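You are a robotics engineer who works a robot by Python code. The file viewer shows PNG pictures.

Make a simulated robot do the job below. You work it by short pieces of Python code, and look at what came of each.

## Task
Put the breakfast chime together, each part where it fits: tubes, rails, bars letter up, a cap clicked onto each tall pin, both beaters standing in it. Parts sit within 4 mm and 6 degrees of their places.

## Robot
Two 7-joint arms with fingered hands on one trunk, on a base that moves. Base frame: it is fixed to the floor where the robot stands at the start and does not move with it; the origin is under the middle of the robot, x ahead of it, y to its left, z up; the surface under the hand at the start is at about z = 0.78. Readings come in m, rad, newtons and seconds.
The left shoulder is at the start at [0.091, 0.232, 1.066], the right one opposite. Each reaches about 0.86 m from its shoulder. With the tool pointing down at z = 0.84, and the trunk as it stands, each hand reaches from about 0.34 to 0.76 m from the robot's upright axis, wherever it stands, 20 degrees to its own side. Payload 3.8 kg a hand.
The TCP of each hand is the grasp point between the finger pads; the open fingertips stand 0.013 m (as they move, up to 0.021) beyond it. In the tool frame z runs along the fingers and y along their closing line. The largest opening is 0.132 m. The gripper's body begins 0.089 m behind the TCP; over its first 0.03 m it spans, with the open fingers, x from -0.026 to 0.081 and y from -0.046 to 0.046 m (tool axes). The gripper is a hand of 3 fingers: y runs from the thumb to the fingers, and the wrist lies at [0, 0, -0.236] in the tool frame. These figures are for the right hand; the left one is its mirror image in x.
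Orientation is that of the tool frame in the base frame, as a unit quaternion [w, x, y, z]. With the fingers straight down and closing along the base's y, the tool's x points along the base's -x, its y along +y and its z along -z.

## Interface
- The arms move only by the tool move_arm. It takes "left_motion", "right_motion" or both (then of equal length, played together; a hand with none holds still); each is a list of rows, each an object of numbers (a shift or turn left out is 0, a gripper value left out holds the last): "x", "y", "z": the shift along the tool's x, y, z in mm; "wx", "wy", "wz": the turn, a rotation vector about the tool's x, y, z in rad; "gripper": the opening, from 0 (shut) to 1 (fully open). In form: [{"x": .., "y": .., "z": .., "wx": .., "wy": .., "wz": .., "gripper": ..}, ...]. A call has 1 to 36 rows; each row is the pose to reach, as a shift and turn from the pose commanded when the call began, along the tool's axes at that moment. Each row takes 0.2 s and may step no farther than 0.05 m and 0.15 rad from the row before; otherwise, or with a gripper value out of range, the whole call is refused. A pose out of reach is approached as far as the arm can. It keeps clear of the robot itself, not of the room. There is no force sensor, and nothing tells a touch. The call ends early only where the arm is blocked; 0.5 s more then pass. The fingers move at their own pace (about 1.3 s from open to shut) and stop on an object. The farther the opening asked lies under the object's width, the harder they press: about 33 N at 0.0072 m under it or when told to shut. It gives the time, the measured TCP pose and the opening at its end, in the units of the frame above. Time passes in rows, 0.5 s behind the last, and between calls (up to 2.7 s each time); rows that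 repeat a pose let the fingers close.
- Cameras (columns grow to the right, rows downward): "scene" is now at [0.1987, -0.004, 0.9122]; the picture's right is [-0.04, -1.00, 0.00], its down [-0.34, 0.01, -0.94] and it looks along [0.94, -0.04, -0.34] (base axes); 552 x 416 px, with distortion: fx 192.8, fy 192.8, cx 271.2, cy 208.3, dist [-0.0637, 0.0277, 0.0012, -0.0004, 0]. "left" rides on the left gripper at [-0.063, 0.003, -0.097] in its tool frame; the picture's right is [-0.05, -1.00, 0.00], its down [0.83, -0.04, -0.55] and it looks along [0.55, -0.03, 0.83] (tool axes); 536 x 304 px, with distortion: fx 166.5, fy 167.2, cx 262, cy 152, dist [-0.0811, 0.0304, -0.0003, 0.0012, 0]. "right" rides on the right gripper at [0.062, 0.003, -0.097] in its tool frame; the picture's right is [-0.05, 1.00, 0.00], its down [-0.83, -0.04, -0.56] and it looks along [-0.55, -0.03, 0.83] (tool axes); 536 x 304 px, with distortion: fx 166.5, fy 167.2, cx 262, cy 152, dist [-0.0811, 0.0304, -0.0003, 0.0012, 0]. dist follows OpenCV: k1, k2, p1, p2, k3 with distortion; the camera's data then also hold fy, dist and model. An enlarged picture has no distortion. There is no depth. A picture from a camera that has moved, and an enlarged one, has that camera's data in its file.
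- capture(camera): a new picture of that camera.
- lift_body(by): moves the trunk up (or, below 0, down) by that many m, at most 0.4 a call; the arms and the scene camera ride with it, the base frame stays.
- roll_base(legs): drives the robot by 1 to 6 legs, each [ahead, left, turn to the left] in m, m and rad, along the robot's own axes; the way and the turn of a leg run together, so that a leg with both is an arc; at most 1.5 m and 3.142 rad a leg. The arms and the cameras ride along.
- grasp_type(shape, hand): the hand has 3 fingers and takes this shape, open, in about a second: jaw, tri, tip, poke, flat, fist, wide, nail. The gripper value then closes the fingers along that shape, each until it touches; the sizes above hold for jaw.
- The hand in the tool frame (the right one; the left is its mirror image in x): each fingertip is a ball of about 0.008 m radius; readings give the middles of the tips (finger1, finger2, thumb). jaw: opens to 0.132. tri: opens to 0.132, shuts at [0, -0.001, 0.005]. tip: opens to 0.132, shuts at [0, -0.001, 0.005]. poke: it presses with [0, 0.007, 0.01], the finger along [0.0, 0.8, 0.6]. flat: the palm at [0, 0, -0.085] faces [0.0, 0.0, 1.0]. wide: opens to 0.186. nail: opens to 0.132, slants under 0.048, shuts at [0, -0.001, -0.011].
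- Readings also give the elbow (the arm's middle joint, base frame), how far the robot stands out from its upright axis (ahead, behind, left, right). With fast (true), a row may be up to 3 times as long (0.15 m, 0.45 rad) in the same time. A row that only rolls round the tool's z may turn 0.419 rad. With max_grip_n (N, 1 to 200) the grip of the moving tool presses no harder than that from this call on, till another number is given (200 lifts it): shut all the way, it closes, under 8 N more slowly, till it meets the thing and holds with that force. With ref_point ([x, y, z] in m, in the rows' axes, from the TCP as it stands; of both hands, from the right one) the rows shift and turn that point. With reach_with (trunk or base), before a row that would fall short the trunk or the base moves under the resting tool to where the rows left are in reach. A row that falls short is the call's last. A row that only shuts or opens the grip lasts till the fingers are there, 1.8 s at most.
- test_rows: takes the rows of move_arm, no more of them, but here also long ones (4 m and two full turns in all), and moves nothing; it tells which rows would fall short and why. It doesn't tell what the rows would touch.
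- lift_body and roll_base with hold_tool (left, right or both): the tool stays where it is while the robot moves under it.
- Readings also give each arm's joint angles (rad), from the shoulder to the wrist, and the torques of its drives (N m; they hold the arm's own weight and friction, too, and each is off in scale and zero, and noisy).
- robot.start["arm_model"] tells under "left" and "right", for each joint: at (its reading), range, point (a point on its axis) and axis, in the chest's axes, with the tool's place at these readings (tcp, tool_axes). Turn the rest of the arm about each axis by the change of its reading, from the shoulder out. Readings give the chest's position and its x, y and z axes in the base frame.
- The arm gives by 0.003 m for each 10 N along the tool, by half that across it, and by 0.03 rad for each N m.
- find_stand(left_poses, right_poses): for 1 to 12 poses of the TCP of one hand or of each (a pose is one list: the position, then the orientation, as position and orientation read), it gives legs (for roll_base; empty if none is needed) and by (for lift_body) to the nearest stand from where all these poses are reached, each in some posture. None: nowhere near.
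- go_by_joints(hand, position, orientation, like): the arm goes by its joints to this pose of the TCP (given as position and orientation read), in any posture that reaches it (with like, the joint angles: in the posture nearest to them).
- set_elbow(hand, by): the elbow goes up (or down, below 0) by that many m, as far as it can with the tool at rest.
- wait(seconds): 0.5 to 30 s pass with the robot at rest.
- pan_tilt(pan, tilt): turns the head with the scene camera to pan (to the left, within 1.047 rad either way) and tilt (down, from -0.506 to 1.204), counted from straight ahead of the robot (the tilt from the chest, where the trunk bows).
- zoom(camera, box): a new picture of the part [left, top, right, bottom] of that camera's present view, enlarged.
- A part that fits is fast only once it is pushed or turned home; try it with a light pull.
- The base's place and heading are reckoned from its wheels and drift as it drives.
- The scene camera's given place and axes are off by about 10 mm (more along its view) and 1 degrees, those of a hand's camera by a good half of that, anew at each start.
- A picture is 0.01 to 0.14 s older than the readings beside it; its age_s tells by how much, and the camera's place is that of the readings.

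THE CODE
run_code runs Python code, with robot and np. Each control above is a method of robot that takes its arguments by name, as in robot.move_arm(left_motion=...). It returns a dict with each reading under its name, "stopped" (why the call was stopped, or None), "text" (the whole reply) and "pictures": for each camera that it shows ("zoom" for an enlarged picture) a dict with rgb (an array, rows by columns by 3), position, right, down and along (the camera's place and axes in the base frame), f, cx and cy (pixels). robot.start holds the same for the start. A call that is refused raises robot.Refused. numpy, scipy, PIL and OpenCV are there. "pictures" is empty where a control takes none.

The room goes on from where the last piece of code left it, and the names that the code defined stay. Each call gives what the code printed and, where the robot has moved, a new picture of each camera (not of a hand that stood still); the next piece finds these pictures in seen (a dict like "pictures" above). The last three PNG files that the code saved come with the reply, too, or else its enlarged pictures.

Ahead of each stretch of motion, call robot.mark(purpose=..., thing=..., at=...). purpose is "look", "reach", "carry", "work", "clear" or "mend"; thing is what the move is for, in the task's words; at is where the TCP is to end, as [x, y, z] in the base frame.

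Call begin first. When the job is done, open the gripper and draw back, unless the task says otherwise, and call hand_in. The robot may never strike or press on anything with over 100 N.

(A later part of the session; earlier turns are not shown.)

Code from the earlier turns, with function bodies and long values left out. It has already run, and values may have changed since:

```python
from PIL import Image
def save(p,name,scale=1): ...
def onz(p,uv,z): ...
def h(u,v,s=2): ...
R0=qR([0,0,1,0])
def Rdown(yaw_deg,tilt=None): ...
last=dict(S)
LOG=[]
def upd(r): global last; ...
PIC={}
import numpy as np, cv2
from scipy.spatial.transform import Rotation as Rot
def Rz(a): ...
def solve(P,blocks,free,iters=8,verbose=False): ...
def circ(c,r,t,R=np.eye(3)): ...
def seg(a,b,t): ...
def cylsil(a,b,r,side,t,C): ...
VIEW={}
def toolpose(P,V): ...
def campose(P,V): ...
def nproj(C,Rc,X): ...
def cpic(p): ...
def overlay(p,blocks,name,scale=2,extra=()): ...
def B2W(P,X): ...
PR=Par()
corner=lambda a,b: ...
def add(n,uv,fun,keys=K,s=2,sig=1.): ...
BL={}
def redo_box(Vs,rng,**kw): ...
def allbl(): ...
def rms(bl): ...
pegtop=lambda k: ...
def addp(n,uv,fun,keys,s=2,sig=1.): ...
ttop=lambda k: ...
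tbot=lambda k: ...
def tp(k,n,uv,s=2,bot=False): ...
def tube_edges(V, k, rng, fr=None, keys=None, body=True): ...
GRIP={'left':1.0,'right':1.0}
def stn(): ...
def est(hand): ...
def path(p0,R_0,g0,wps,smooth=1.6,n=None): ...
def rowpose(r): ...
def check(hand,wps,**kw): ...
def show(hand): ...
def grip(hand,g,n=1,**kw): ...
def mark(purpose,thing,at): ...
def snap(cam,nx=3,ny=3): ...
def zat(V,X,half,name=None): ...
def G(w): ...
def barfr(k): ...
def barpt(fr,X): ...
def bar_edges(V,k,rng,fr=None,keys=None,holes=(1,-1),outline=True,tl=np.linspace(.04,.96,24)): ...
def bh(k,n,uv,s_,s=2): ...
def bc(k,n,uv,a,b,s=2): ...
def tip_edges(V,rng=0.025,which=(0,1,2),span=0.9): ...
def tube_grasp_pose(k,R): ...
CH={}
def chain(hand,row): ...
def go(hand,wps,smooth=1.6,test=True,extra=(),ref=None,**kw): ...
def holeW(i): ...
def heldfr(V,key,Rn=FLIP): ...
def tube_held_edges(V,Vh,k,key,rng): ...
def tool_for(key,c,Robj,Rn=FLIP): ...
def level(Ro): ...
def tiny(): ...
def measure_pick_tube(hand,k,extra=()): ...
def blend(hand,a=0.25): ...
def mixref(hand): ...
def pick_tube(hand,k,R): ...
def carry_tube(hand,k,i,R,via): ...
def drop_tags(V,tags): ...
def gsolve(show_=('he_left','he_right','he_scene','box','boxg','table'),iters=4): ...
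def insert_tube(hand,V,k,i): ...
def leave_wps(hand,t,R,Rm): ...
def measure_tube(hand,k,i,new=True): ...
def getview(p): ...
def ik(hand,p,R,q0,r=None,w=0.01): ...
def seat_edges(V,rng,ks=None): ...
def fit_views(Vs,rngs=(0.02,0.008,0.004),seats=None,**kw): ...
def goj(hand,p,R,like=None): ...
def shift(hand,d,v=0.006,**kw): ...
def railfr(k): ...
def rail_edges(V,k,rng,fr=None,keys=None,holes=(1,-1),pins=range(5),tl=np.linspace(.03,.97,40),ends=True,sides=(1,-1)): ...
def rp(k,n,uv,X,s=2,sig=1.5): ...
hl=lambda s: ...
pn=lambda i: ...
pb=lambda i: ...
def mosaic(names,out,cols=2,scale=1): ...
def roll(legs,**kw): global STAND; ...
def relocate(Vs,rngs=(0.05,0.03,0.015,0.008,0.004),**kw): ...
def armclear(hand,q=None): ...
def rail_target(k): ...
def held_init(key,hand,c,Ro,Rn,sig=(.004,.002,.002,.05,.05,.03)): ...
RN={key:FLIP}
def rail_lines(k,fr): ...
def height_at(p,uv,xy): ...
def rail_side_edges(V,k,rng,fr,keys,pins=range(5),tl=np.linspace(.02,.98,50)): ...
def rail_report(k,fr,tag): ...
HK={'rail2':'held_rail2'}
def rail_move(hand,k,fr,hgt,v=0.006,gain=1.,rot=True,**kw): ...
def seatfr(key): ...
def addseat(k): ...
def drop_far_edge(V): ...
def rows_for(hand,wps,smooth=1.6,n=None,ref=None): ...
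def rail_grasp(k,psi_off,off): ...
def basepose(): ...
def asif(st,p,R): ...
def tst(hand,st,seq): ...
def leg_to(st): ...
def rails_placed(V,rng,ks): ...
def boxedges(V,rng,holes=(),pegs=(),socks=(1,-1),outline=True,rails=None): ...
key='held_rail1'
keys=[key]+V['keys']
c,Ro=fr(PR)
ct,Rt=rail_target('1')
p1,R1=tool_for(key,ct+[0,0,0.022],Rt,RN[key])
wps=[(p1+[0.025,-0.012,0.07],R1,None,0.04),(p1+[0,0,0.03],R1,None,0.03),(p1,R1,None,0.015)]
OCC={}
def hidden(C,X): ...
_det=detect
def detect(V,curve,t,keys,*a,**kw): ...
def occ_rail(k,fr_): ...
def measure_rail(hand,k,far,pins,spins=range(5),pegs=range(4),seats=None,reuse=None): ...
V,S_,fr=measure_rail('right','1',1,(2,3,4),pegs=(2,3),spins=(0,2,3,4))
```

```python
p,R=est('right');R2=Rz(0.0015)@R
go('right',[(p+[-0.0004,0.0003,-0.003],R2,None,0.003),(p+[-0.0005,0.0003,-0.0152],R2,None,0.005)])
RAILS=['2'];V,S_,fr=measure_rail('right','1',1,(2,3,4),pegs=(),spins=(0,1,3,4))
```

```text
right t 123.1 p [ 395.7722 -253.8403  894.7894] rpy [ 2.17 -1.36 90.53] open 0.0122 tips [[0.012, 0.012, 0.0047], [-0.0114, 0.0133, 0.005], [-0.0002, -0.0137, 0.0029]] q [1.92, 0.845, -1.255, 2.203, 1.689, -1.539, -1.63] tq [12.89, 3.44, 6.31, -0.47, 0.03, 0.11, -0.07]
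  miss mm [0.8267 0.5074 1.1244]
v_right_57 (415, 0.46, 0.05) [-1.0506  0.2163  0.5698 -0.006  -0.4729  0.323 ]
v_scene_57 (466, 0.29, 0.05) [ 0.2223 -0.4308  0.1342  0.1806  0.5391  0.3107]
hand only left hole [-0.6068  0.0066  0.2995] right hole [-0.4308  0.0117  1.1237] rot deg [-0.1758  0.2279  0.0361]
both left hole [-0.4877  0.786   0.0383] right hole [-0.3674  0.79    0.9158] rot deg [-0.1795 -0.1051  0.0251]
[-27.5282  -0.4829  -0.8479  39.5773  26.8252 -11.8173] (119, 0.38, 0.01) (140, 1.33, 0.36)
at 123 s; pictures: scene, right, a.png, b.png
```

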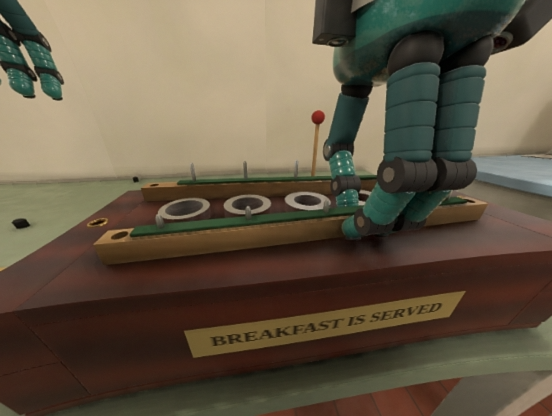

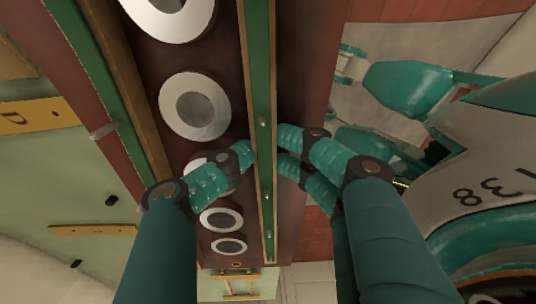

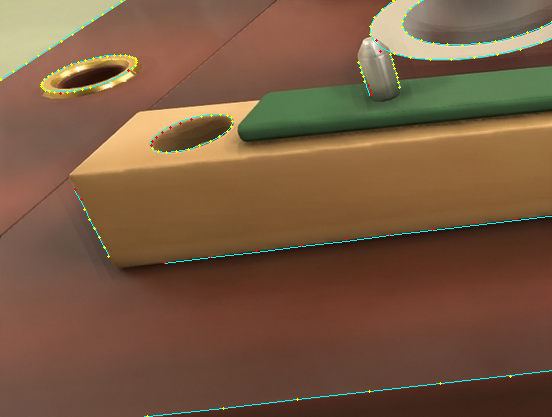

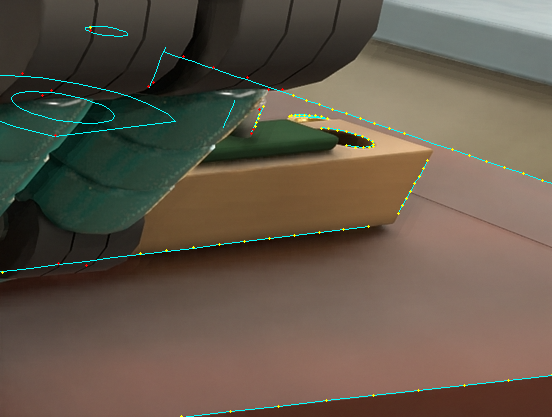

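```python
mark('work','rail with the short pins',est('right')[0]-[0,0,0.001])
shift('right',[0.0002,-0.0003,-0.0016],v=0.003)
parkR=np.array([0.43,-0.53,0.99])
mark('clear','rail with the short pins',parkR);grip('right',G(0.023))
p0,R_=CH['right']
go('right',[(p0+[0,0,0.05],R_,None,0.025),(parkR,Rdown(75),G(0.03),0.045)],ref=CH['right'])
addseat('1');PR['seatr1'][2]=0.016;occ_rail('1',seatfr('seatr1'))
V=snap('right');S_=snap('scene');L=len(LOG);f1=seatfr('seatr1');c,Ro=f1(PR)
for i in range(5): zat(S_,c+Ro[:,0]*(i-2)*0.062+[0.02,0,0],40,'zp%d_%d'%(i,L))
RAILS=['2'];fit_views([V,S_],pegs=())
for rng in (0.012,0.006,0.004):
    for v in (V,S_): BL[('seatr1',v['name'])]=rails_placed(v,rng,['1'])
    sd=solve(PR,allbl(),['seatr1',V['name'],S_['name']])
print(PR['seatr1']*1000,sd['seatr1']*1000);RAILS=['1','2']
overlay(PIC['zp3_%d'%L],allbl(),'a.png',2)
```

```text
right t 123.8 p [ 396.0332 -253.948   894.0824] rpy [ 2.22 -1.36 90.57] open 0.0124 tips [[0.012, 0.012, 0.0047], [-0.0114, 0.0133, 0.005], [-0.0002, -0.0137, 0.0029]] q [1.918, 0.845, -1.257, 2.201, 1.688, -1.538, -1.634] tq [12.25, 3.72, 5.61, -0.44, -0.12, 0.05, -0.06]
  miss mm [ 1.2553 -0.0092  0.3842]
right t 125.0 p [ 395.4378 -253.6375  894.6939] rpy [ 2.14 -1.32 90.53] open 0.0215 tips [[0.0119, 0.017, 0.0041], [-0.012, 0.0178, 0.0056], [0.0002, -0.0187, 0.0031]] q [1.918, 0.843, -1.257, 2.201, 1.686, -1.538, -1.632] tq [11.67, 3.45, 5.32, -0.14, -0.21, 0.08, 0.02]
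right t 127.5 p [ 428.6328 -531.0339  991.1492] rpy [ 0.06 -0.33 74.92] open 0.0285 tips [[0.0124, 0.0238, 0.0056], [-0.0114, 0.022, 0.0068], [0.0002, -0.0242, 0.0043]] q [1.792, 1.56, -1.04, 1.979, 1.857, -1.71, -2.251] tq [9.59, 5.21, 6.24, -0.79, -0.06, 0.07, 0.02]
  miss mm [-1.3672 -1.0339  1.1492]
nominal [ -42.9693   -0.1897   15.9753    0.        0.     1619.2883]
v_right_60 (782, 0.22, 0.06) [-0.5882  1.04   -0.2083  1.3293 -0.9295  1.4364]
v_scene_60 (654, 0.3, 0.03) [ 0.2555 -0.3065 -0.0091 -0.1524 -0.7229  0.3007]
[ -42.917     0.6224   15.9212  -11.2296    0.4659 1616.901 ] [0.0198 0.0212 0.0233 1.6113 0.1467 0.1879]
at 127 s; pictures: scene, right, a.png
```

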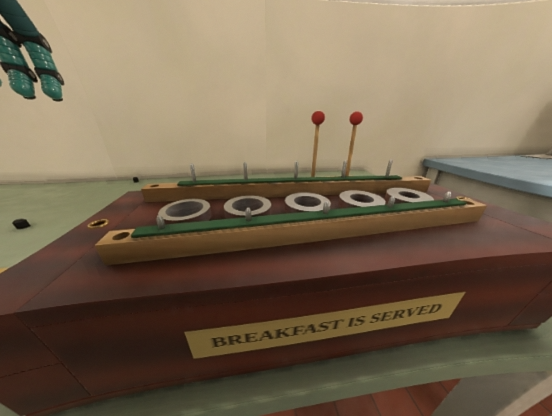

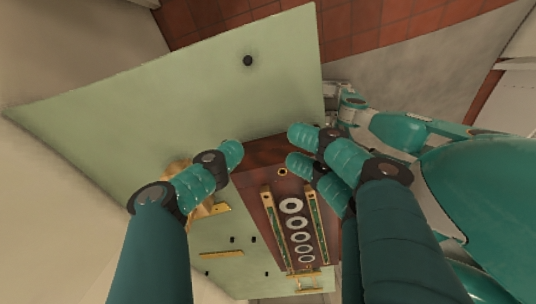

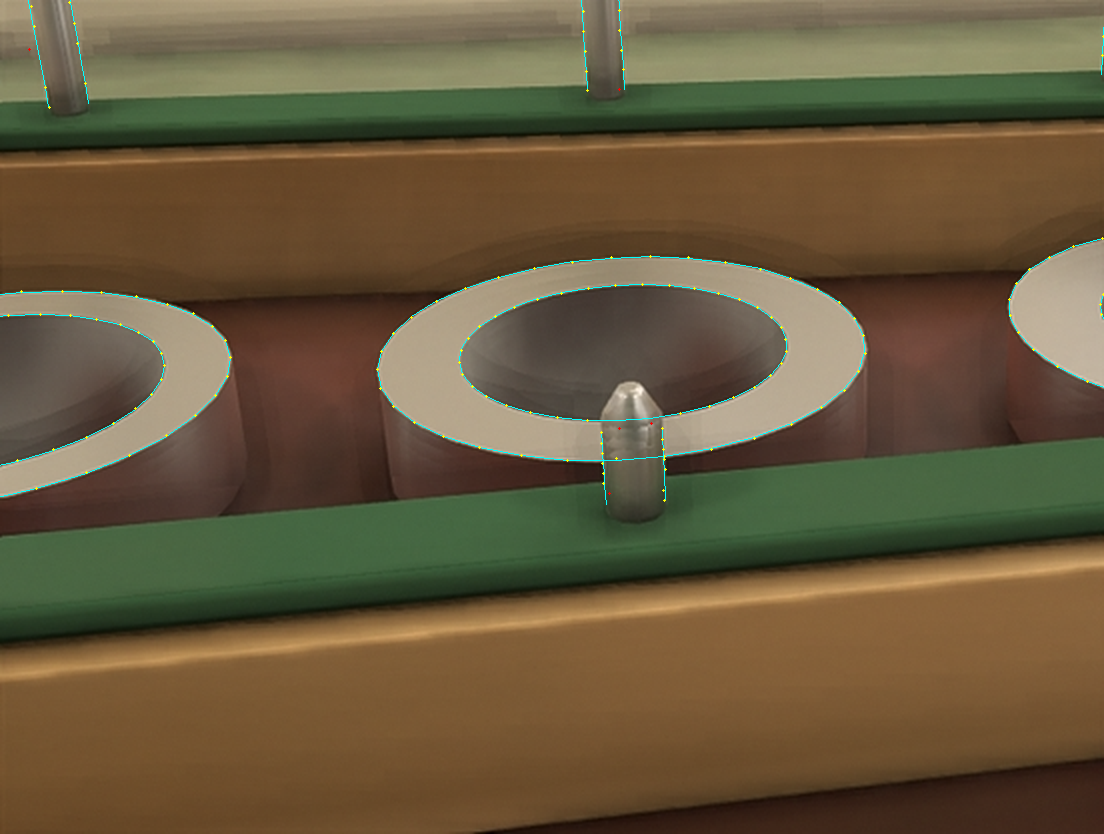

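```python
def pinW(k,i,z=0):
    """i: 0 is the left (long bar) end"""
    c,R=seatfr('seatr'+k)(PR);return c+R@np.array([(2-i)*PR['railg'+k][2],0,z])
zp=PIC['zp3_%d'%L];bz=PR['box'][2]
print('short top',height_at(zp,h(631,387),pinW('1',1)[:2])-bz,'cone foot',height_at(zp,h(633,418),pinW('1',1)[:2])-bz,'felt',height_at(zp,h(635,509),pinW('1',1)[:2])-bz,'felt2',height_at(zp,h(606,91),pinW('2',1)[:2])-bz)
print('tall top',height_at(PIC['zr_47'],h(194,43),pinW('2',4)[:2])-bz,'cone foot',height_at(PIC['zr_47'],h(191,70),pinW('2',4)[:2])-bz,'felt',height_at(PIC['zr_47'],h(156,314),pinW('2',4)[:2])-bz)
for i in range(5): print(i,np.linalg.norm(pinW('1',i)-pinW('2',i))/2*1000,PR['barg'+'CDEGA'[i]][1]*1000)
zat(V,onz(cpic(V['full']),(247,60),0.788),26,'capz5');zat(S_,onz(cpic(S_['full']),(21,223),0.788),35,'capz6')
mosaic(['capz5','capz3','capz4','capz6'],'a.png')
```

```text
short top 0.028029397013807134 cone foot 0.02578535723190989 felt 0.019014363873495976 felt2 0.01952362300687982
tall top 0.038929331729385286 cone foot 0.037049033217477545 felt 0.01920496706297703
0 48.569080107528706 48.3436487663115
1 45.88746539092128 45.63069750815756
2 43.205877063399406 42.85229852633378
3 40.52432036364448 40.06891395166992
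4 37.842802015127276 37.28747700137172
at 127 s; pictures: a.png
```

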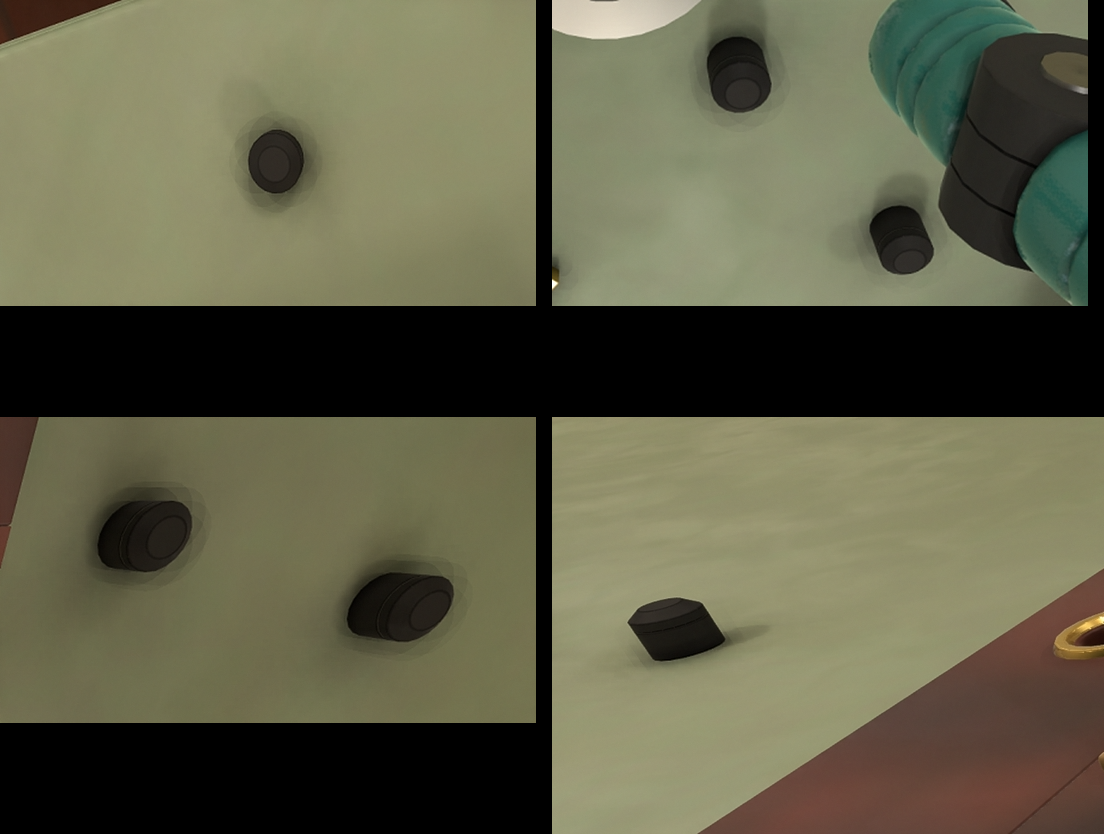

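```python
PR['railw'][3]=0.003;PR.prior['railw'][0][3]=0.003;PR.prior['railw'][1][3]=1e-5
for k,v in (('1',0.012),('2',0.023)): PR['railg'+k][3]=v;PR.prior['railg'+k][0][3]=v;PR.prior['railg'+k][1][3]=1e-5
from scipy.spatial import ConvexHull
PR.add('capg',[0.008,0.014,0.0045,0.017],[.002,.004,.002,.004])   # radius, shoulder height, top radius, height
def capfr(k): return lambda P:(np.array([P['cap'+k][0],P['cap'+k][1],P['table'][0]]),np.eye(3))
def cap_edges(V,rng,fr,keys,top=True,skip=()):
    keys=list(keys)+['capg'];C,Rc=campose(PR,V);t=np.linspace(0,2*np.pi,48,endpoint=False);bl=[]
    cs=[lambda P,t,C,j=j:(lambda c,R:circ(c+R[:,2]*(0,P['capg'][1],P['capg'][3])[j],P['capg'][(0,0,2)[j]],t,R))(*fr(P)) for j in range(3)]
    x=np.vstack([nproj(C,Rc,c(PR,t,C)) for c in cs]);hv=np.zeros(len(x),bool);hv[ConvexHull(x).vertices]=True
    for j in range(3):
        tt=t[hv[j*48:(j+1)*48]]
        if len(tt)>3 and j not in skip: bl.append(detect(V,cs[j],tt,keys,rng,tag='rim%d'%j,thr=8))
    c,R=fr(PR);v=R.T@(C-c)
    if np.hypot(v[0],v[1])>0.3*abs(v[2]):
        for sd in (1,-1): bl.append(detect(V,lambda P,t,C,sd=sd:(lambda c,R:cylsil(c+R[:,2]*0.001,c+R[:,2]*(P['capg'][1]-0.001),P['capg'][0],sd,t,C))(*fr(P)),np.linspace(0,1,10),keys,rng,tag='side',thr=8))
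    if top and v[2]>0.5*np.hypot(v[0],v[1]): bl.append(detect(V,cs[2],t,keys,min(rng,0.003),tag='top',thr=1.2,w=.3))
    return bl
ctr=lambda k:(lambda P:np.array([P['cap'+k][0],P['cap'+k][1],P['table'][0]+0.008]))
for k,v in dict(R=[0.44,-0.575],M=[0.62,-0.08],N=[0.685,-0.083],L=[0.65,0.23],F=[0.92,0.13]).items(): PR.add('cap'+k,v,.05)
CP=[]
def cpn(k,n,uv,s=1): CP.append(addp(n,uv,ctr(k),['cap'+k,'table'],s,sig=6))
cpn('R','capz5',(276,161));cpn('R','l0b',(905,331),2);cpn('M','capz4',(145,119));cpn('N','capz4',(400,190));cpn('N','capz3',(187,75));cpn('M','capz3',(350,240))
cpn('L','capz6',(124,212));cpn('L','s0b',(261,331),2);cpn('L','l1a',(102,20),2);cpn('F','S1_11',(260,492),2);cpn('F','zl_45',(465,42));cpn('F','s0b',(648,193),2)
CK=['cap'+k for k in 'RMNLF'];solve(PR,CP,CK)
cv_=dict(R=['capz5','R1_11'],M=['capz4','capz3','capz2'],N=['capz4','capz3','capz1'],L=['capz6','s0b','l1a'],F=['S1_11','zl_45','zl_47'])
for rng in (0.015,0.008,0.004):
    for k,ns in cv_.items():
        for n in ns: v=getview(PIC[n]);BL[('cap'+k,v['name'])]=cap_edges(v,rng,capfr(k),['cap'+k,'table'],top=rng<0.005)
    sd=solve(PR,allbl()+CP,CK+['capg'])
for k in CK+['capg']: print(k,PR[k]*1000,sd[k]*1000)
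overlay(PIC['capz4'],allbl(),'a.png',2);overlay(PIC['capz6'],allbl(),'b.png',1)
```

```text
capR [ 440.6745 -575.4908] [0.0277 0.0267]
capM [606.8148 -67.6624] [0.0187 0.0114]
capN [679.3602 -86.4697] [0.0135 0.0112]
capL [652.5284 239.365 ] [0.0367 0.0365]
capF [914.519  159.5371] [0.1164 0.0777]
capg [ 7.4337 13.1099  4.274  16.2525] [0.0062 0.0261 0.0249 0.0217]
at 127 s; pictures: a.png, b.png
```

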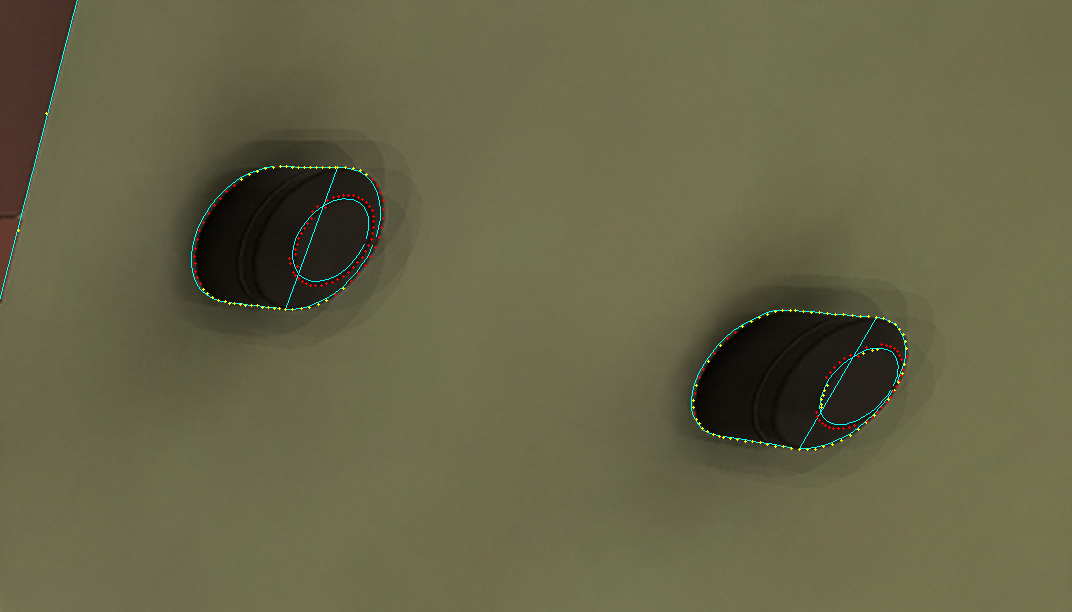

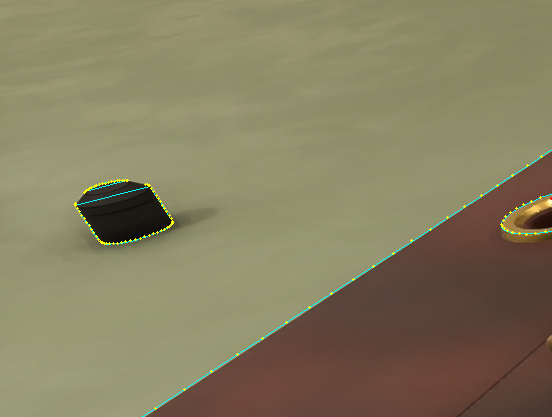

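```python
bA=PR['barA'];print(bA)
mark('reach','bar A',bA[:3])
r=upd(robot.grasp_type(shape='nail',hand='left'));GRIP['left']=1.0;show('left')
R=Rdown(np.degrees(bA[3]))
wps=[(bA[:3]+[0.01,-0.01,0.11],R,G(0.046),0.035),(bA[:3]+[0,0,0.05],R,None,0.025)]
go('left',wps)
V=snap('left');zat(V,est('left')[0]-[0,0,0.02],70,'nail1');save(PIC['nail1'],'a.png',2)
```

```text
[ 0.4572  0.1519  0.786  -0.105 ]
left t 128.4 p [558.4703  59.5399 998.1605] rpy [ -0.09  -0.05 -74.96] open 0.1318 tips [[-0.0123, 0.073, 0.0064], [0.0121, 0.0726, 0.0049], [0.0002, -0.0748, 0.0034]] q [1.754, 1.634, -0.977, 2.061, -1.246, 1.719, -1.714] tq [7.44, 4.56, 8.7, 0.57, -0.09, 0.01, -0.02]
left t 131.5 p [458.912  152.271  835.2713] rpy [-0.29 -0.1  -6.08] open 0.0469 tips [[-0.0114, 0.0306, -0.0108], [0.0113, 0.0309, -0.0117], [-0.0002, -0.0331, -0.0103]] q [1.388, 2.063, -1.295, 2.484, -1.552, 1.091, -0.607] tq [3.09, 7.18, 7.23, 1.61, -0.04, 0.1, 0.0]
  miss mm [ 1.7004  0.3636 -0.7323]
at 131 s; pictures: scene, left, a.png
```

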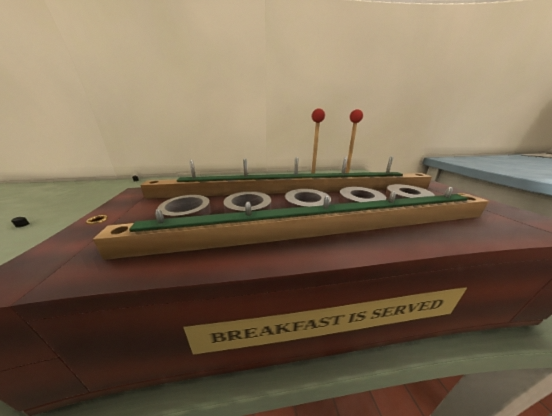

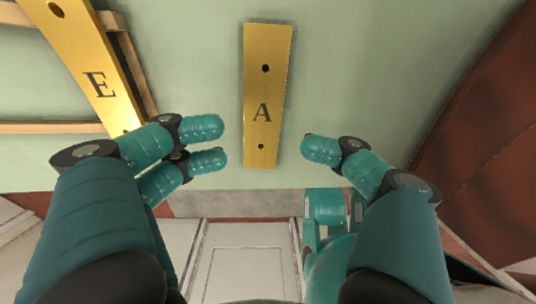

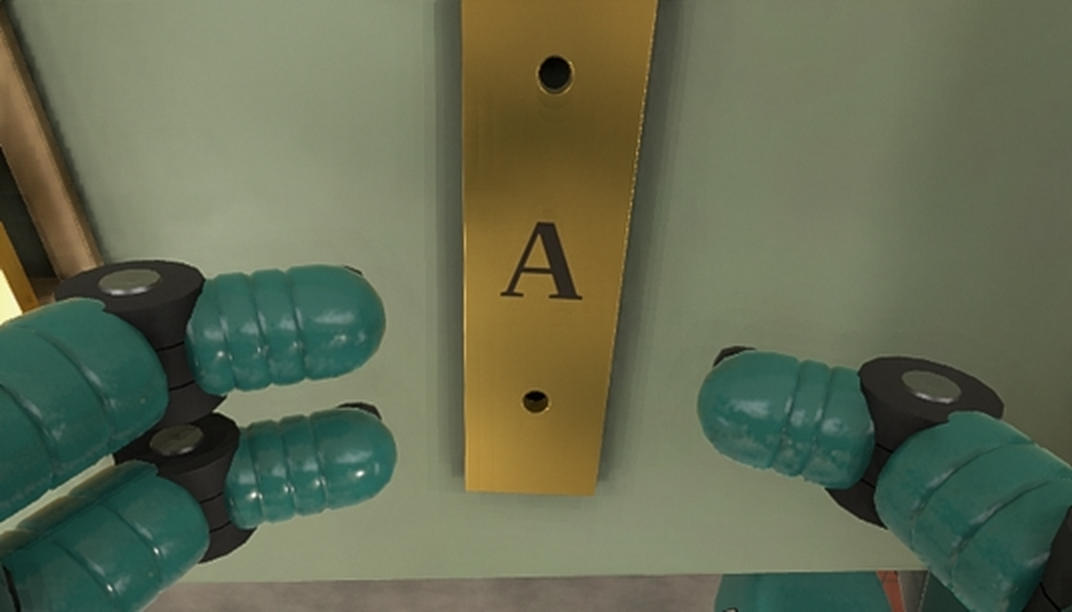

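```python
PR['barw'][2]=0.005;PR.prior['barw'][0][2]=0.005;PR.prior['barw'][1][2]=1e-5
def measure_pick_bar(V,k,others=''):
    for rng in (0.025,0.01,0.004):
        for j in k+others: BL[('bar'+j,V['name'])]=bar_edges(V,j,rng)
        solve(PR,allbl(),[V['name'],'bar'+k,'barg'+k])
    print('bar',k,PR['bar'+k]*1000,PR['barg'+k]*1000,'view',PR[V['name']]*1000,rms(BL[('bar'+k,V['name'])]))
measure_pick_bar(V,'A','E');blend('left',0.5)
def bar_grasp(k,z,flip=0,dy=-0.001):
    b=PR['bar'+k];R=Rdown(np.degrees(b[3])+flip);return np.r_[b[:2],z]-R@[0,dy,0],R
pg,R=bar_grasp('A',PR['table'][0]+0.0);print(pg)
go('left',[(pg+[0,0,0.012],R,None,0.02),(pg,R,None,0.006)],ref=mixref('left'))
V=snap('left',2,2);zat(V,est('left')[0],55,'nail2');measure_pick_bar(V,'A');show('left');save(PIC['nail2'],'a.png',2)
```

```text
bar A [ 457.1961  151.8948  785.9754 -104.9573] [67.4735 37.299  -0.0189] view [-0.4811  0.781  -0.67    1.2625  0.1487  2.1516] (112, 0.36, 0.0)
  est-chain mm [ 0.857   1.2339 -0.861 ] deg [-0.1786 -0.0763  0.0652]
[0.4573 0.1529 0.7801]
left t 133.1 p [458.0496 152.854  780.7966] rpy [ 0.25 -0.11 -6.02] open 0.0438 tips [[-0.0124, 0.0312, -0.0113], [0.012, 0.031, -0.0099], [0.0001, -0.033, -0.0122]] q [1.272, 1.948, -1.361, 2.449, -1.759, 1.002, -0.501] tq [3.61, 7.38, 6.56, 2.27, -0.13, 0.0, 0.03]
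  miss mm [ 0.7487 -0.0353  0.6859]
bar A [ 457.1962  151.8937  785.9775 -104.9798] [67.4663 37.3021 -0.0131] view [-0.3143  1.016   0.2065  0.1806  0.5893  1.261 ] (112, 0.3, 0.01)
left t 133.1 p [457.7516 154.1577 780.7621] rpy [ 0.26 -0.07 -5.95] open 0.0438 tips [[-0.0124, 0.0312, -0.0113], [0.012, 0.031, -0.0099], [0.0001, -0.033, -0.0122]] q [1.272, 1.948, -1.361, 2.449, -1.759, 1.002, -0.501] tq [3.61, 7.38, 6.56, 2.27, -0.13, 0.0, 0.03]
at 133 s; pictures: scene, left, a.png
```

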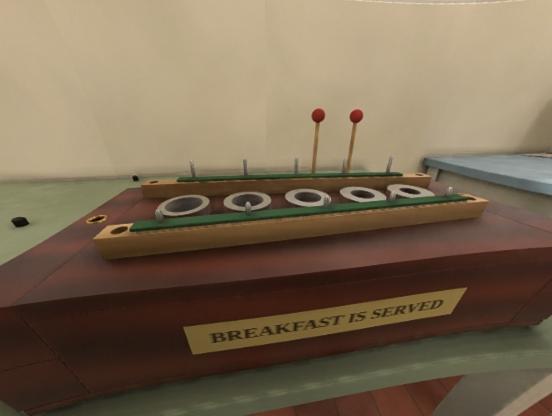

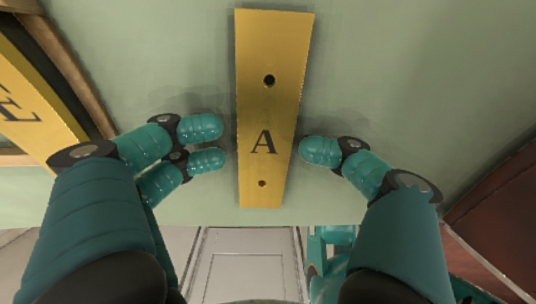

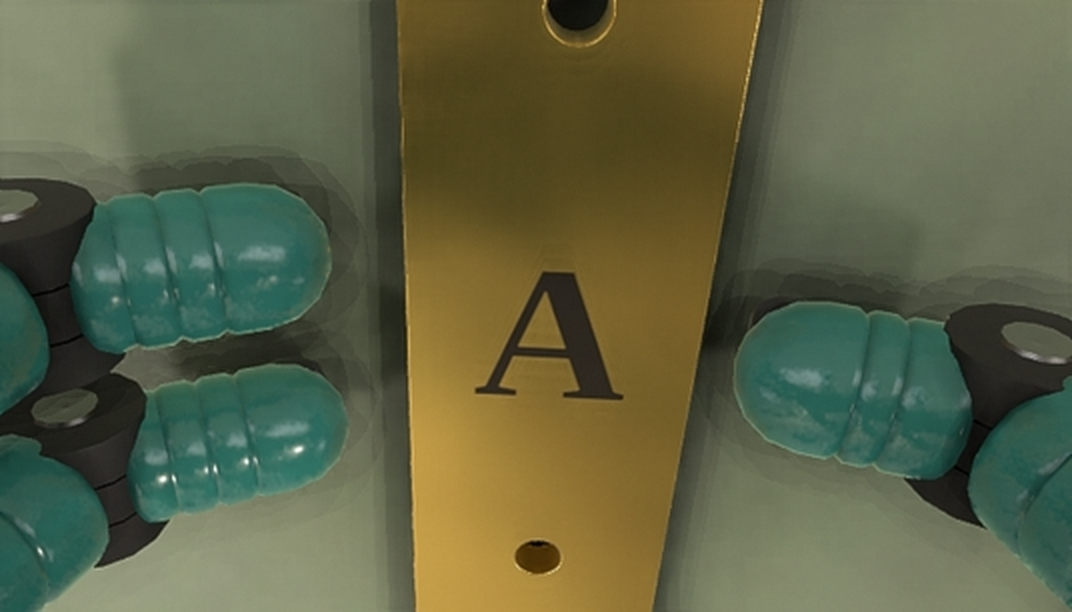

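```python
p,R=toolpose(PR,V);tp_=np.array(last['left_fingertips'])
zat(V,p+R@tp_[2],26,'th2');zat(V,p+R@tp_[0],26,'fi2')
Vn=getview(PIC['nail1'])
def crop(p,box,s):
    im=Image.fromarray(p['rgb'].astype(np.uint8)).crop(box);return np.array(im.resize((im.width*s,im.height*s),Image.LANCZOS))
PIC['_a']=dict(PIC['nail1'],rgb=crop(PIC['nail1'],(320,160,454,236),4));PIC['_b']=dict(PIC['nail1'],rgb=crop(PIC['nail1'],(90,120,224,196),4))
mosaic(['_a','_b','th2','fi2'],'a.png');PIC.pop('_a');PIC.pop('_b')
for l in LOG[-3:]: print(l['left_joint torques'],l['left_opening'],l['left_fingertips'])
```

```text
[7.44, 4.56, 8.7, 0.57, -0.09, 0.01, -0.02] 0.1318 [[-0.0123, 0.073, 0.0064], [0.0121, 0.0726, 0.0049], [0.0002, -0.0748, 0.0034]]
[3.09, 7.18, 7.23, 1.61, -0.04, 0.1, 0.0] 0.0469 [[-0.0114, 0.0306, -0.0108], [0.0113, 0.0309, -0.0117], [-0.0002, -0.0331, -0.0103]]
[3.61, 7.38, 6.56, 2.27, -0.13, 0.0, 0.03] 0.0438 [[-0.0124, 0.0312, -0.0113], [0.012, 0.031, -0.0099], [0.0001, -0.033, -0.0122]]
at 133 s; pictures: a.png
```

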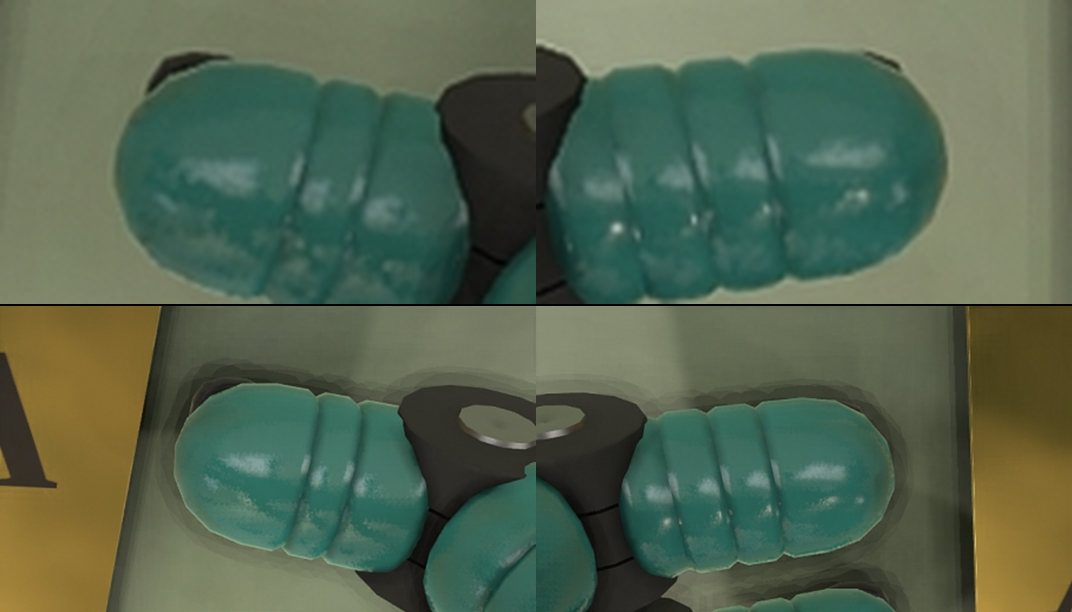

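```python
shift('left',[0,-0.0008,-0.0015],v=0.003)
grip('left',0,max_grip_n=5)
V=snap('left',2,2);zat(V,est('left')[0],55,'nail3');save(PIC['nail3'],'a.png',2)
```

```text
left t 134.2 p [458.2411 151.7828 778.9926] rpy [ 0.25 -0.11 -5.98] open 0.0438 tips [[-0.0124, 0.0312, -0.0113], [0.012, 0.031, -0.0099], [0.0001, -0.033, -0.0122]] q [1.271, 1.939, -1.361, 2.447, -1.765, 1.004, -0.492] tq [3.83, 7.94, 6.86, 2.63, -0.05, 0.08, 0.04]
  miss mm [ 0.4895 -1.5749 -0.2694]
left t 135.6 p [458.0568 151.6257 779.9919] rpy [ 0.28 -0.13 -5.99] open 0.0293 tips [[-0.0119, 0.0213, -0.0103], [0.0124, 0.0208, -0.0104], [0.0007, -0.0258, -0.0126]] q [1.272, 1.941, -1.36, 2.447, -1.763, 1.005, -0.494] tq [3.72, 7.71, 6.01, 2.45, 0.09, 0.08, -0.07]
at 136 s; pictures: scene, left, a.png
```

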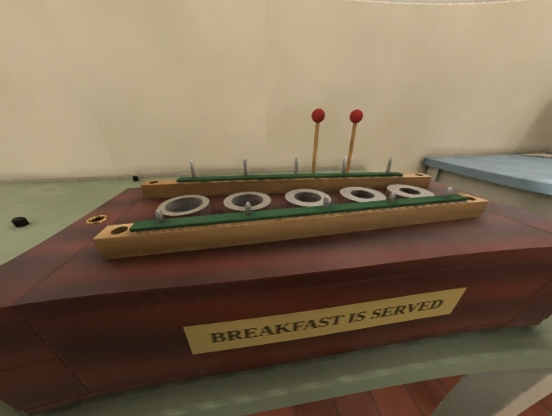

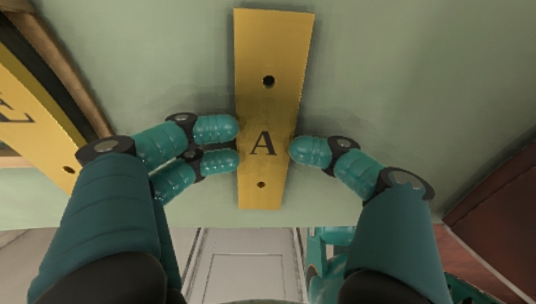

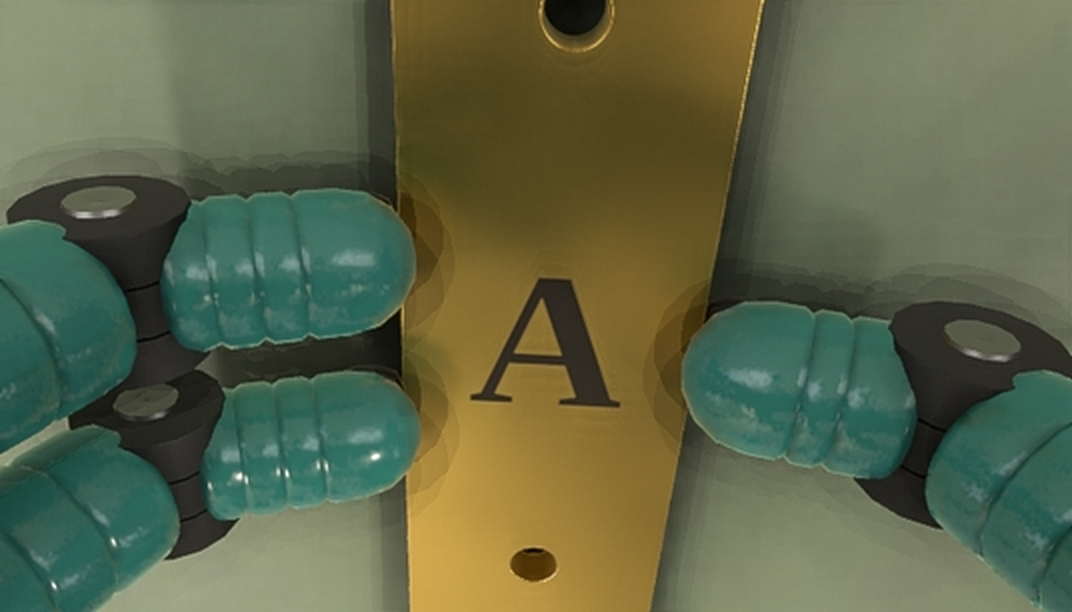

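```python
mark('carry','bar A',holeW(4)+[0,0,0.02])
shift('left',[0,0,0.032],v=0.008)
V=snap('left',2,2);zat(V,est('left')[0],75,'nail4')
def bar_held(V,k,key,Rn,rngs=(0.03,0.012,0.005),free=(),holes=(1,-1)):
    fr=heldfr(V,key,Rn)
    for rng in rngs:
        BL[(key,V['name'])]=bar_edges(V,k,rng,fr,[key]+V['keys'],holes=holes);solve(PR,BL[(key,V['name'])],[key]+list(free))
    c,Ro=fr(PR);print(key,PR[key]*1000,rms(BL[(key,V['name'])]),'centre',c*1000,'tilt deg',np.degrees(Ro[:2,2]));return fr
key='held_barA';RN[key]=np.diag([-1.,1,-1]);HK['barA']=key
PR.add(key,[0,-0.002,-0.006,0,0,0],(.002,.002,.003,.1,.1,.05))
fr=bar_held(V,'A',key,RN[key]);overlay(PIC['nail4'],allbl(),'a.png',2)
```

```text
left t 137.1 p [457.3692 151.3361 810.9102] rpy [ 0.25 -0.11 -5.98] open 0.0275 tips [[-0.0119, 0.0213, -0.0103], [0.0124, 0.0208, -0.0104], [0.0, -0.026, -0.011]] q [1.318, 2.009, -1.304, 2.477, -1.649, 1.054, -0.546] tq [3.65, 7.06, 6.92, 1.96, -0.04, 0.13, -0.07]
  miss mm [-1.0617 -0.4477 -1.2895]
held_barA [ 0.4396 -2.1683 -5.121   7.9707 -4.3693  1.9644] (97, 0.34, 0.1) centre [456.414  149.2064 815.8298] tilt deg [-0.3587  0.2025]
at 137 s; pictures: scene, left, a.png
```

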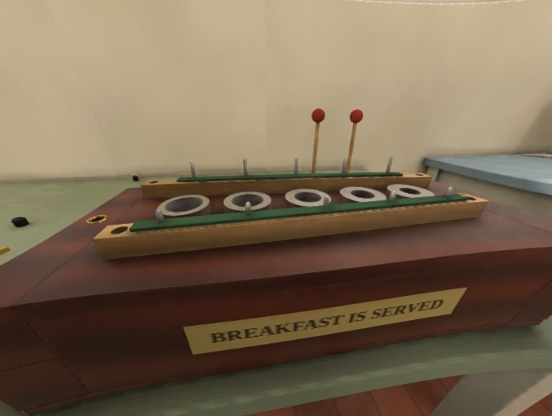

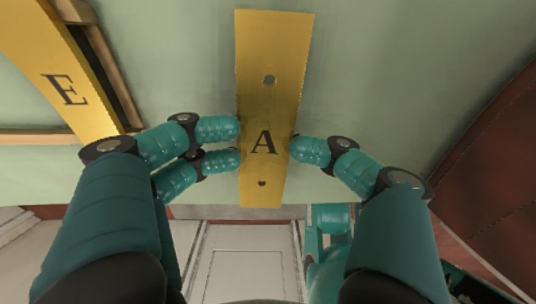

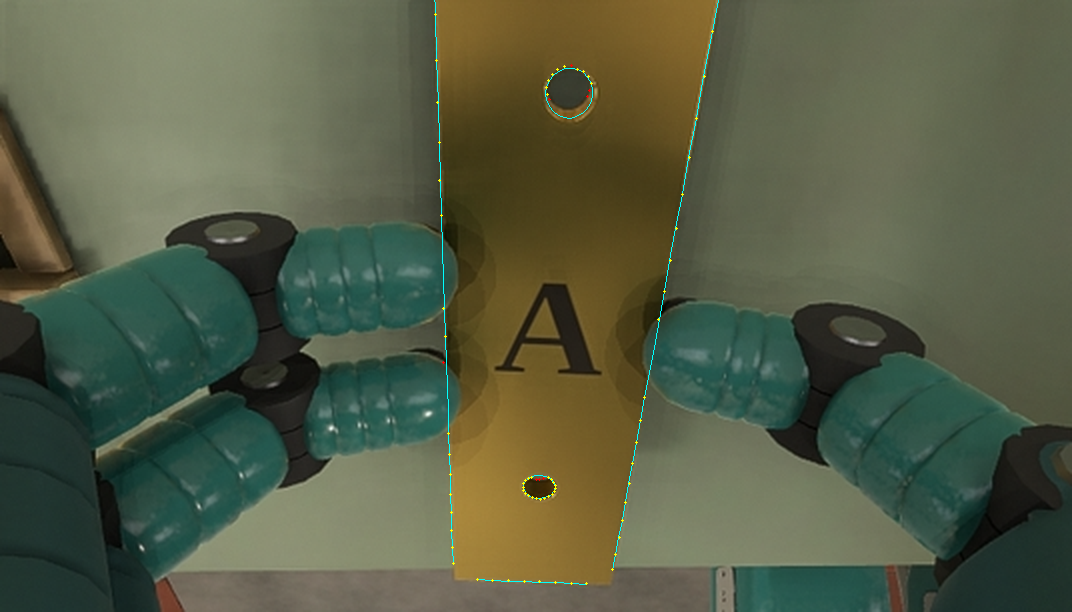

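```python
BARI=dict(C=0,D=1,E=2,G=3,A=4);PLACED=[]
def bar_target(k):
    i=BARI[k];a,b=pinW('1',i,0.003),pinW('2',i,0.003);d=b-a;c=(a+b)/2;c[2]=PR['box'][2]+0.019+0.005
    return c,Rz(np.arctan2(d[1],d[0]))
def occ_bar(k,fr_): OCC['bar'+k]=(fr_,[-PR['barg'+k][0],-0.018,-0.005],[PR['barg'+k][0],0.018,0])
def bar_side_edges(V,k,rng,fr,keys):
    # seen from the head: outline edges of the plate
    g='barg'+k;keys=list(keys)+[g,'barw'];bl=[]
    pt=lambda P,x,y,z=0:(lambda c,R:c+R@np.array([x,y,z]))(*fr(P))
    C,_=campose(PR,V);c,R=fr(PR);Cb=R.T@(C-c);cs=[(1,1),(1,-1),(-1,-1),(-1,1)]
    for i in range(4):
        a,b=cs[i],cs[(i+1)%4];m=(np.array(a)+b)/2;vis=(Cb[:2]@m)>(abs(m)@[PR[g][0],PR['barw'][0]])
        for z in ((0,-1) if vis else (0,)):
            cn=lambda P,c_,z=z:pt(P,c_[0]*P[g][0],c_[1]*P['barw'][0],z*P['barw'][2])
            bl.append(detect(V,lambda P,t,C,a=a,b=b,cn=cn:seg(cn(P,a),cn(P,b),t),np.linspace(.04,.96,30 if i%2 else 12),keys,rng,tag='e%d%d'%(i,z),thr=4,w=.3 if (vis and z==0) else 1))
    return bl
def bar_report(k,fr,tag):
    c,Ro=fr(PR);ct,Rt=bar_target(k);s=PR['barg'+k][1];hb=lambda c,R,e:c+R@np.array([e*s,0,-0.005])
    print(tag,'far',np.round((hb(c,Ro,1)-hb(ct,Rt,1))*1000,2),'near',np.round((hb(c,Ro,-1)-hb(ct,Rt,-1))*1000,2),'rot deg',np.round(np.degrees(Rot.from_matrix(Ro@Rt.T).as_rotvec()),2))
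def measure_bar(hand,k,scene=True):
    V=snap(hand);L=len(LOG);key='held_bar%s_%d'%(k,L);PR.add(key,PR[HK['bar'+k]],(.001,.001,.001,.03,.02,.01));HK['bar'+k]=key;Rn=RN['held_bar'+k]
    fr=heldfr(V,key,Rn);keys=[key]+V['keys'];c,Ro=fr(PR);occ_bar(k,fr);s=PR['barg'+k][1]
    cam_e=np.sign((campose(PR,V)[0]-c)@Ro[:,0])
    zat(V,c+Ro[:,0]*cam_e*(s+0.005),45,'zb1_%d'%L);zat(V,c-Ro[:,0]*cam_e*(s+0.01),30,'zb2_%d'%L)
    Vs=[V]
    if scene:
        S_=snap('scene');Vs.append(S_);zat(S_,c-Ro[:,0]*s-[0,0,0.01],50,'zs1_%d'%L);zat(S_,c+Ro[:,0]*s-[0,0,0.01],35,'zs2_%d'%L)
    bar_held(V,k,key,Rn,rngs=(0.012,0.006,0.004),holes=(-cam_e,))
    fit_views(Vs,rngs=(0.012,0.006,0.004))
    bar_report(k,fr,'hand only')
    if scene:
        for rng in (0.008,0.004):
            BL[(key,S_['name'])]=bar_side_edges(S_,k,rng,fr,keys);solve(PR,allbl(),[key,V['name'],S_['name']])
        bar_report(k,fr,'both');print(rms(BL[(key,V['name'])]),rms(BL[(key,S_['name'])]))
        overlay(PIC['zs1_%d'%L],allbl(),'b.png',1)
    overlay(PIC['zb1_%d'%L],allbl(),'a.png',1,extra=[pinW('2',BARI[k],0.023)])
    return V,fr
fr=bar_held(V,'A',key,RN[key],rngs=(0.006,0.004),holes=(-1,))
def carry_bar(hand,k,via,hgt=0.025):
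    ct,Rt=bar_target(k);p1,R1=tool_for(HK['bar'+k],ct+[0,0,hgt],Rt,RN['held_bar'+k])
    wps=[(p,R1 if R is None else R,None,v) for p,R,v in via]+[(p1+[0,0,0.028],R1,None,0.035),(p1,R1,None,0.014)]
    print(check(hand,wps+[(p1-[0,0,hgt],R1,None,0.01)]));go(hand,wps,ref=CH[hand])
p0,R_=CH['left']
carry_bar('left','A',[(p0+[0,0,0.04],R_,0.02),([0.452,0.10,0.955],None,0.03),([0.44,-0.25,0.96],None,0.04)])
V,fr=measure_bar('left','A');blend('left')
```

```text
held_barA [ 0.5063 -2.1666 -5.2609  4.948  -7.7478  1.8387] (82, 0.23, 0.05) centre [456.3475 149.2144 815.9696] tilt deg [-0.5695  0.0507]
(24, 'every row is in reach')
left t 141.7 p [ 437.4148 -338.8159  923.1339] rpy [ 0.37  0.36 -1.94] open 0.027 tips [[-0.0119, 0.0209, -0.0101], [0.0122, 0.021, -0.0097], [0.0, -0.0256, -0.0106]] q [2.056, 0.386, -1.232, 1.588, -1.489, 1.642, 0.305] tq [12.47, 4.68, 9.79, 1.77, -0.13, -0.02, 0.01]
  miss mm [ 1.5646 -1.3865 -0.932 ]
held_barA_67 [ 0.1919 -1.7691 -4.8312 18.3831  8.9979 -4.3784] (59, 0.37, 0.0) centre [ 436.9661 -340.3533  927.7694] tilt deg [0.8997 0.6427]
v_left_67 (433, 0.41, 0.02) [-0.6651  0.2048 -0.26    0.4297  1.2989  0.5785]
v_scene_67 (787, 0.33, 0.02) [ 0.2094 -0.4374  0.0012 -0.0567 -0.1767  0.5861]
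hand only far [ 0.9  -0.49 22.57] near [ 0.91 -0.7  23.81] rot deg [-0.62  0.97  0.17]
both far [ 0.82 -0.55 22.21] near [ 0.83 -0.75 23.48] rot deg [-1.56  1.03  0.17]
(59, 1.16, 0.19) (106, 4.7, 0.73)
  est-chain mm [ 0.6144 -0.9481 -1.5048] deg [ 0.1575 -0.0587 -0.2086]
at 142 s; pictures: scene, left, b.png, a.png
```

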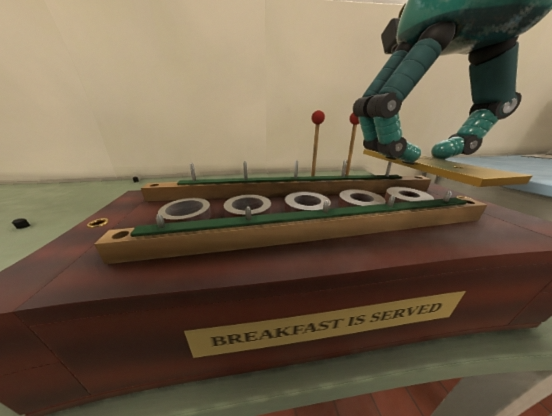

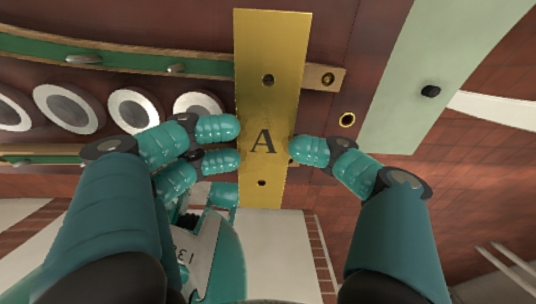

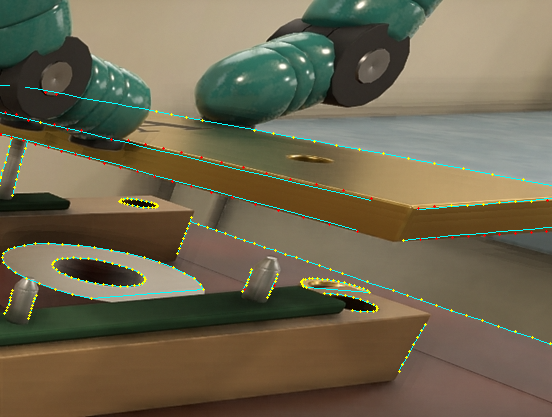

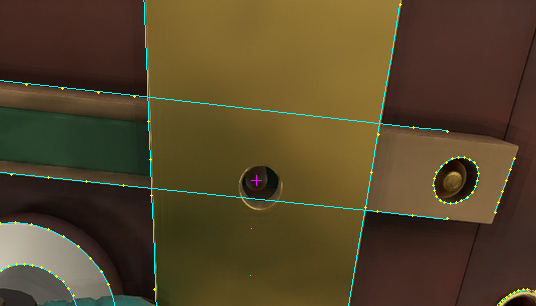

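```python
PR.prior['barw'][1][2]=0.002;key=HK['barA'];S_=VIEW['v_scene_%d'%len(LOG)]
for rng in (0.012,0.006,0.004):
    BL[(key,S_['name'])]=bar_side_edges(S_,'A',rng,fr,[key]+V['keys']);solve(PR,[b for k_ in BL if k_[1] in(V['name'],S_['name']) for b in BL[k_]],[key,V['name'],S_['name'],'barw'])
print(PR['barw']*1000,rms(BL[(key,V['name'])]),rms(BL[(key,S_['name'])]))
PR['barw'][2]=0.006;PR.prior['barw'][0][2]=0.006;PR.prior['barw'][1][2]=1e-5
BT=0.006
def bar_target(k):
    i=BARI[k];a,b=pinW('1',i,0.003),pinW('2',i,0.003);d=b-a;c=(a+b)/2;c[2]=PR['box'][2]+0.019+BT
    return c,Rz(np.arctan2(d[1],d[0]))
def occ_bar(k,fr_): OCC['bar'+k]=(fr_,[-PR['barg'+k][0],-0.018,-BT],[PR['barg'+k][0],0.018,0])
def bar_report(k,fr,tag):
    c,Ro=fr(PR);ct,Rt=bar_target(k);s=PR['barg'+k][1];hb=lambda c,R,e:c+R@np.array([e*s,0,-BT])
    print(tag,'far',np.round((hb(c,Ro,1)-hb(ct,Rt,1))*1000,2),'near',np.round((hb(c,Ro,-1)-hb(ct,Rt,-1))*1000,2),'rot deg',np.round(np.degrees(Rot.from_matrix(Ro@Rt.T).as_rotvec()),2))
solve(PR,allbl(),[key,V['name'],S_['name']]);bar_report('A',fr,'refit');overlay(PIC['zs1_%d'%len(LOG)],allbl(),'b.png',2)
```

```text
[17.9632  3.2797  5.768 ] (59, 0.45, 0.0) (104, 0.4, 0.28)
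refit far [ 0.92 -0.49 21.45] near [ 0.93 -0.69 22.85] rot deg [-0.35  1.08  0.16]
at 142 s; pictures: b.png
```

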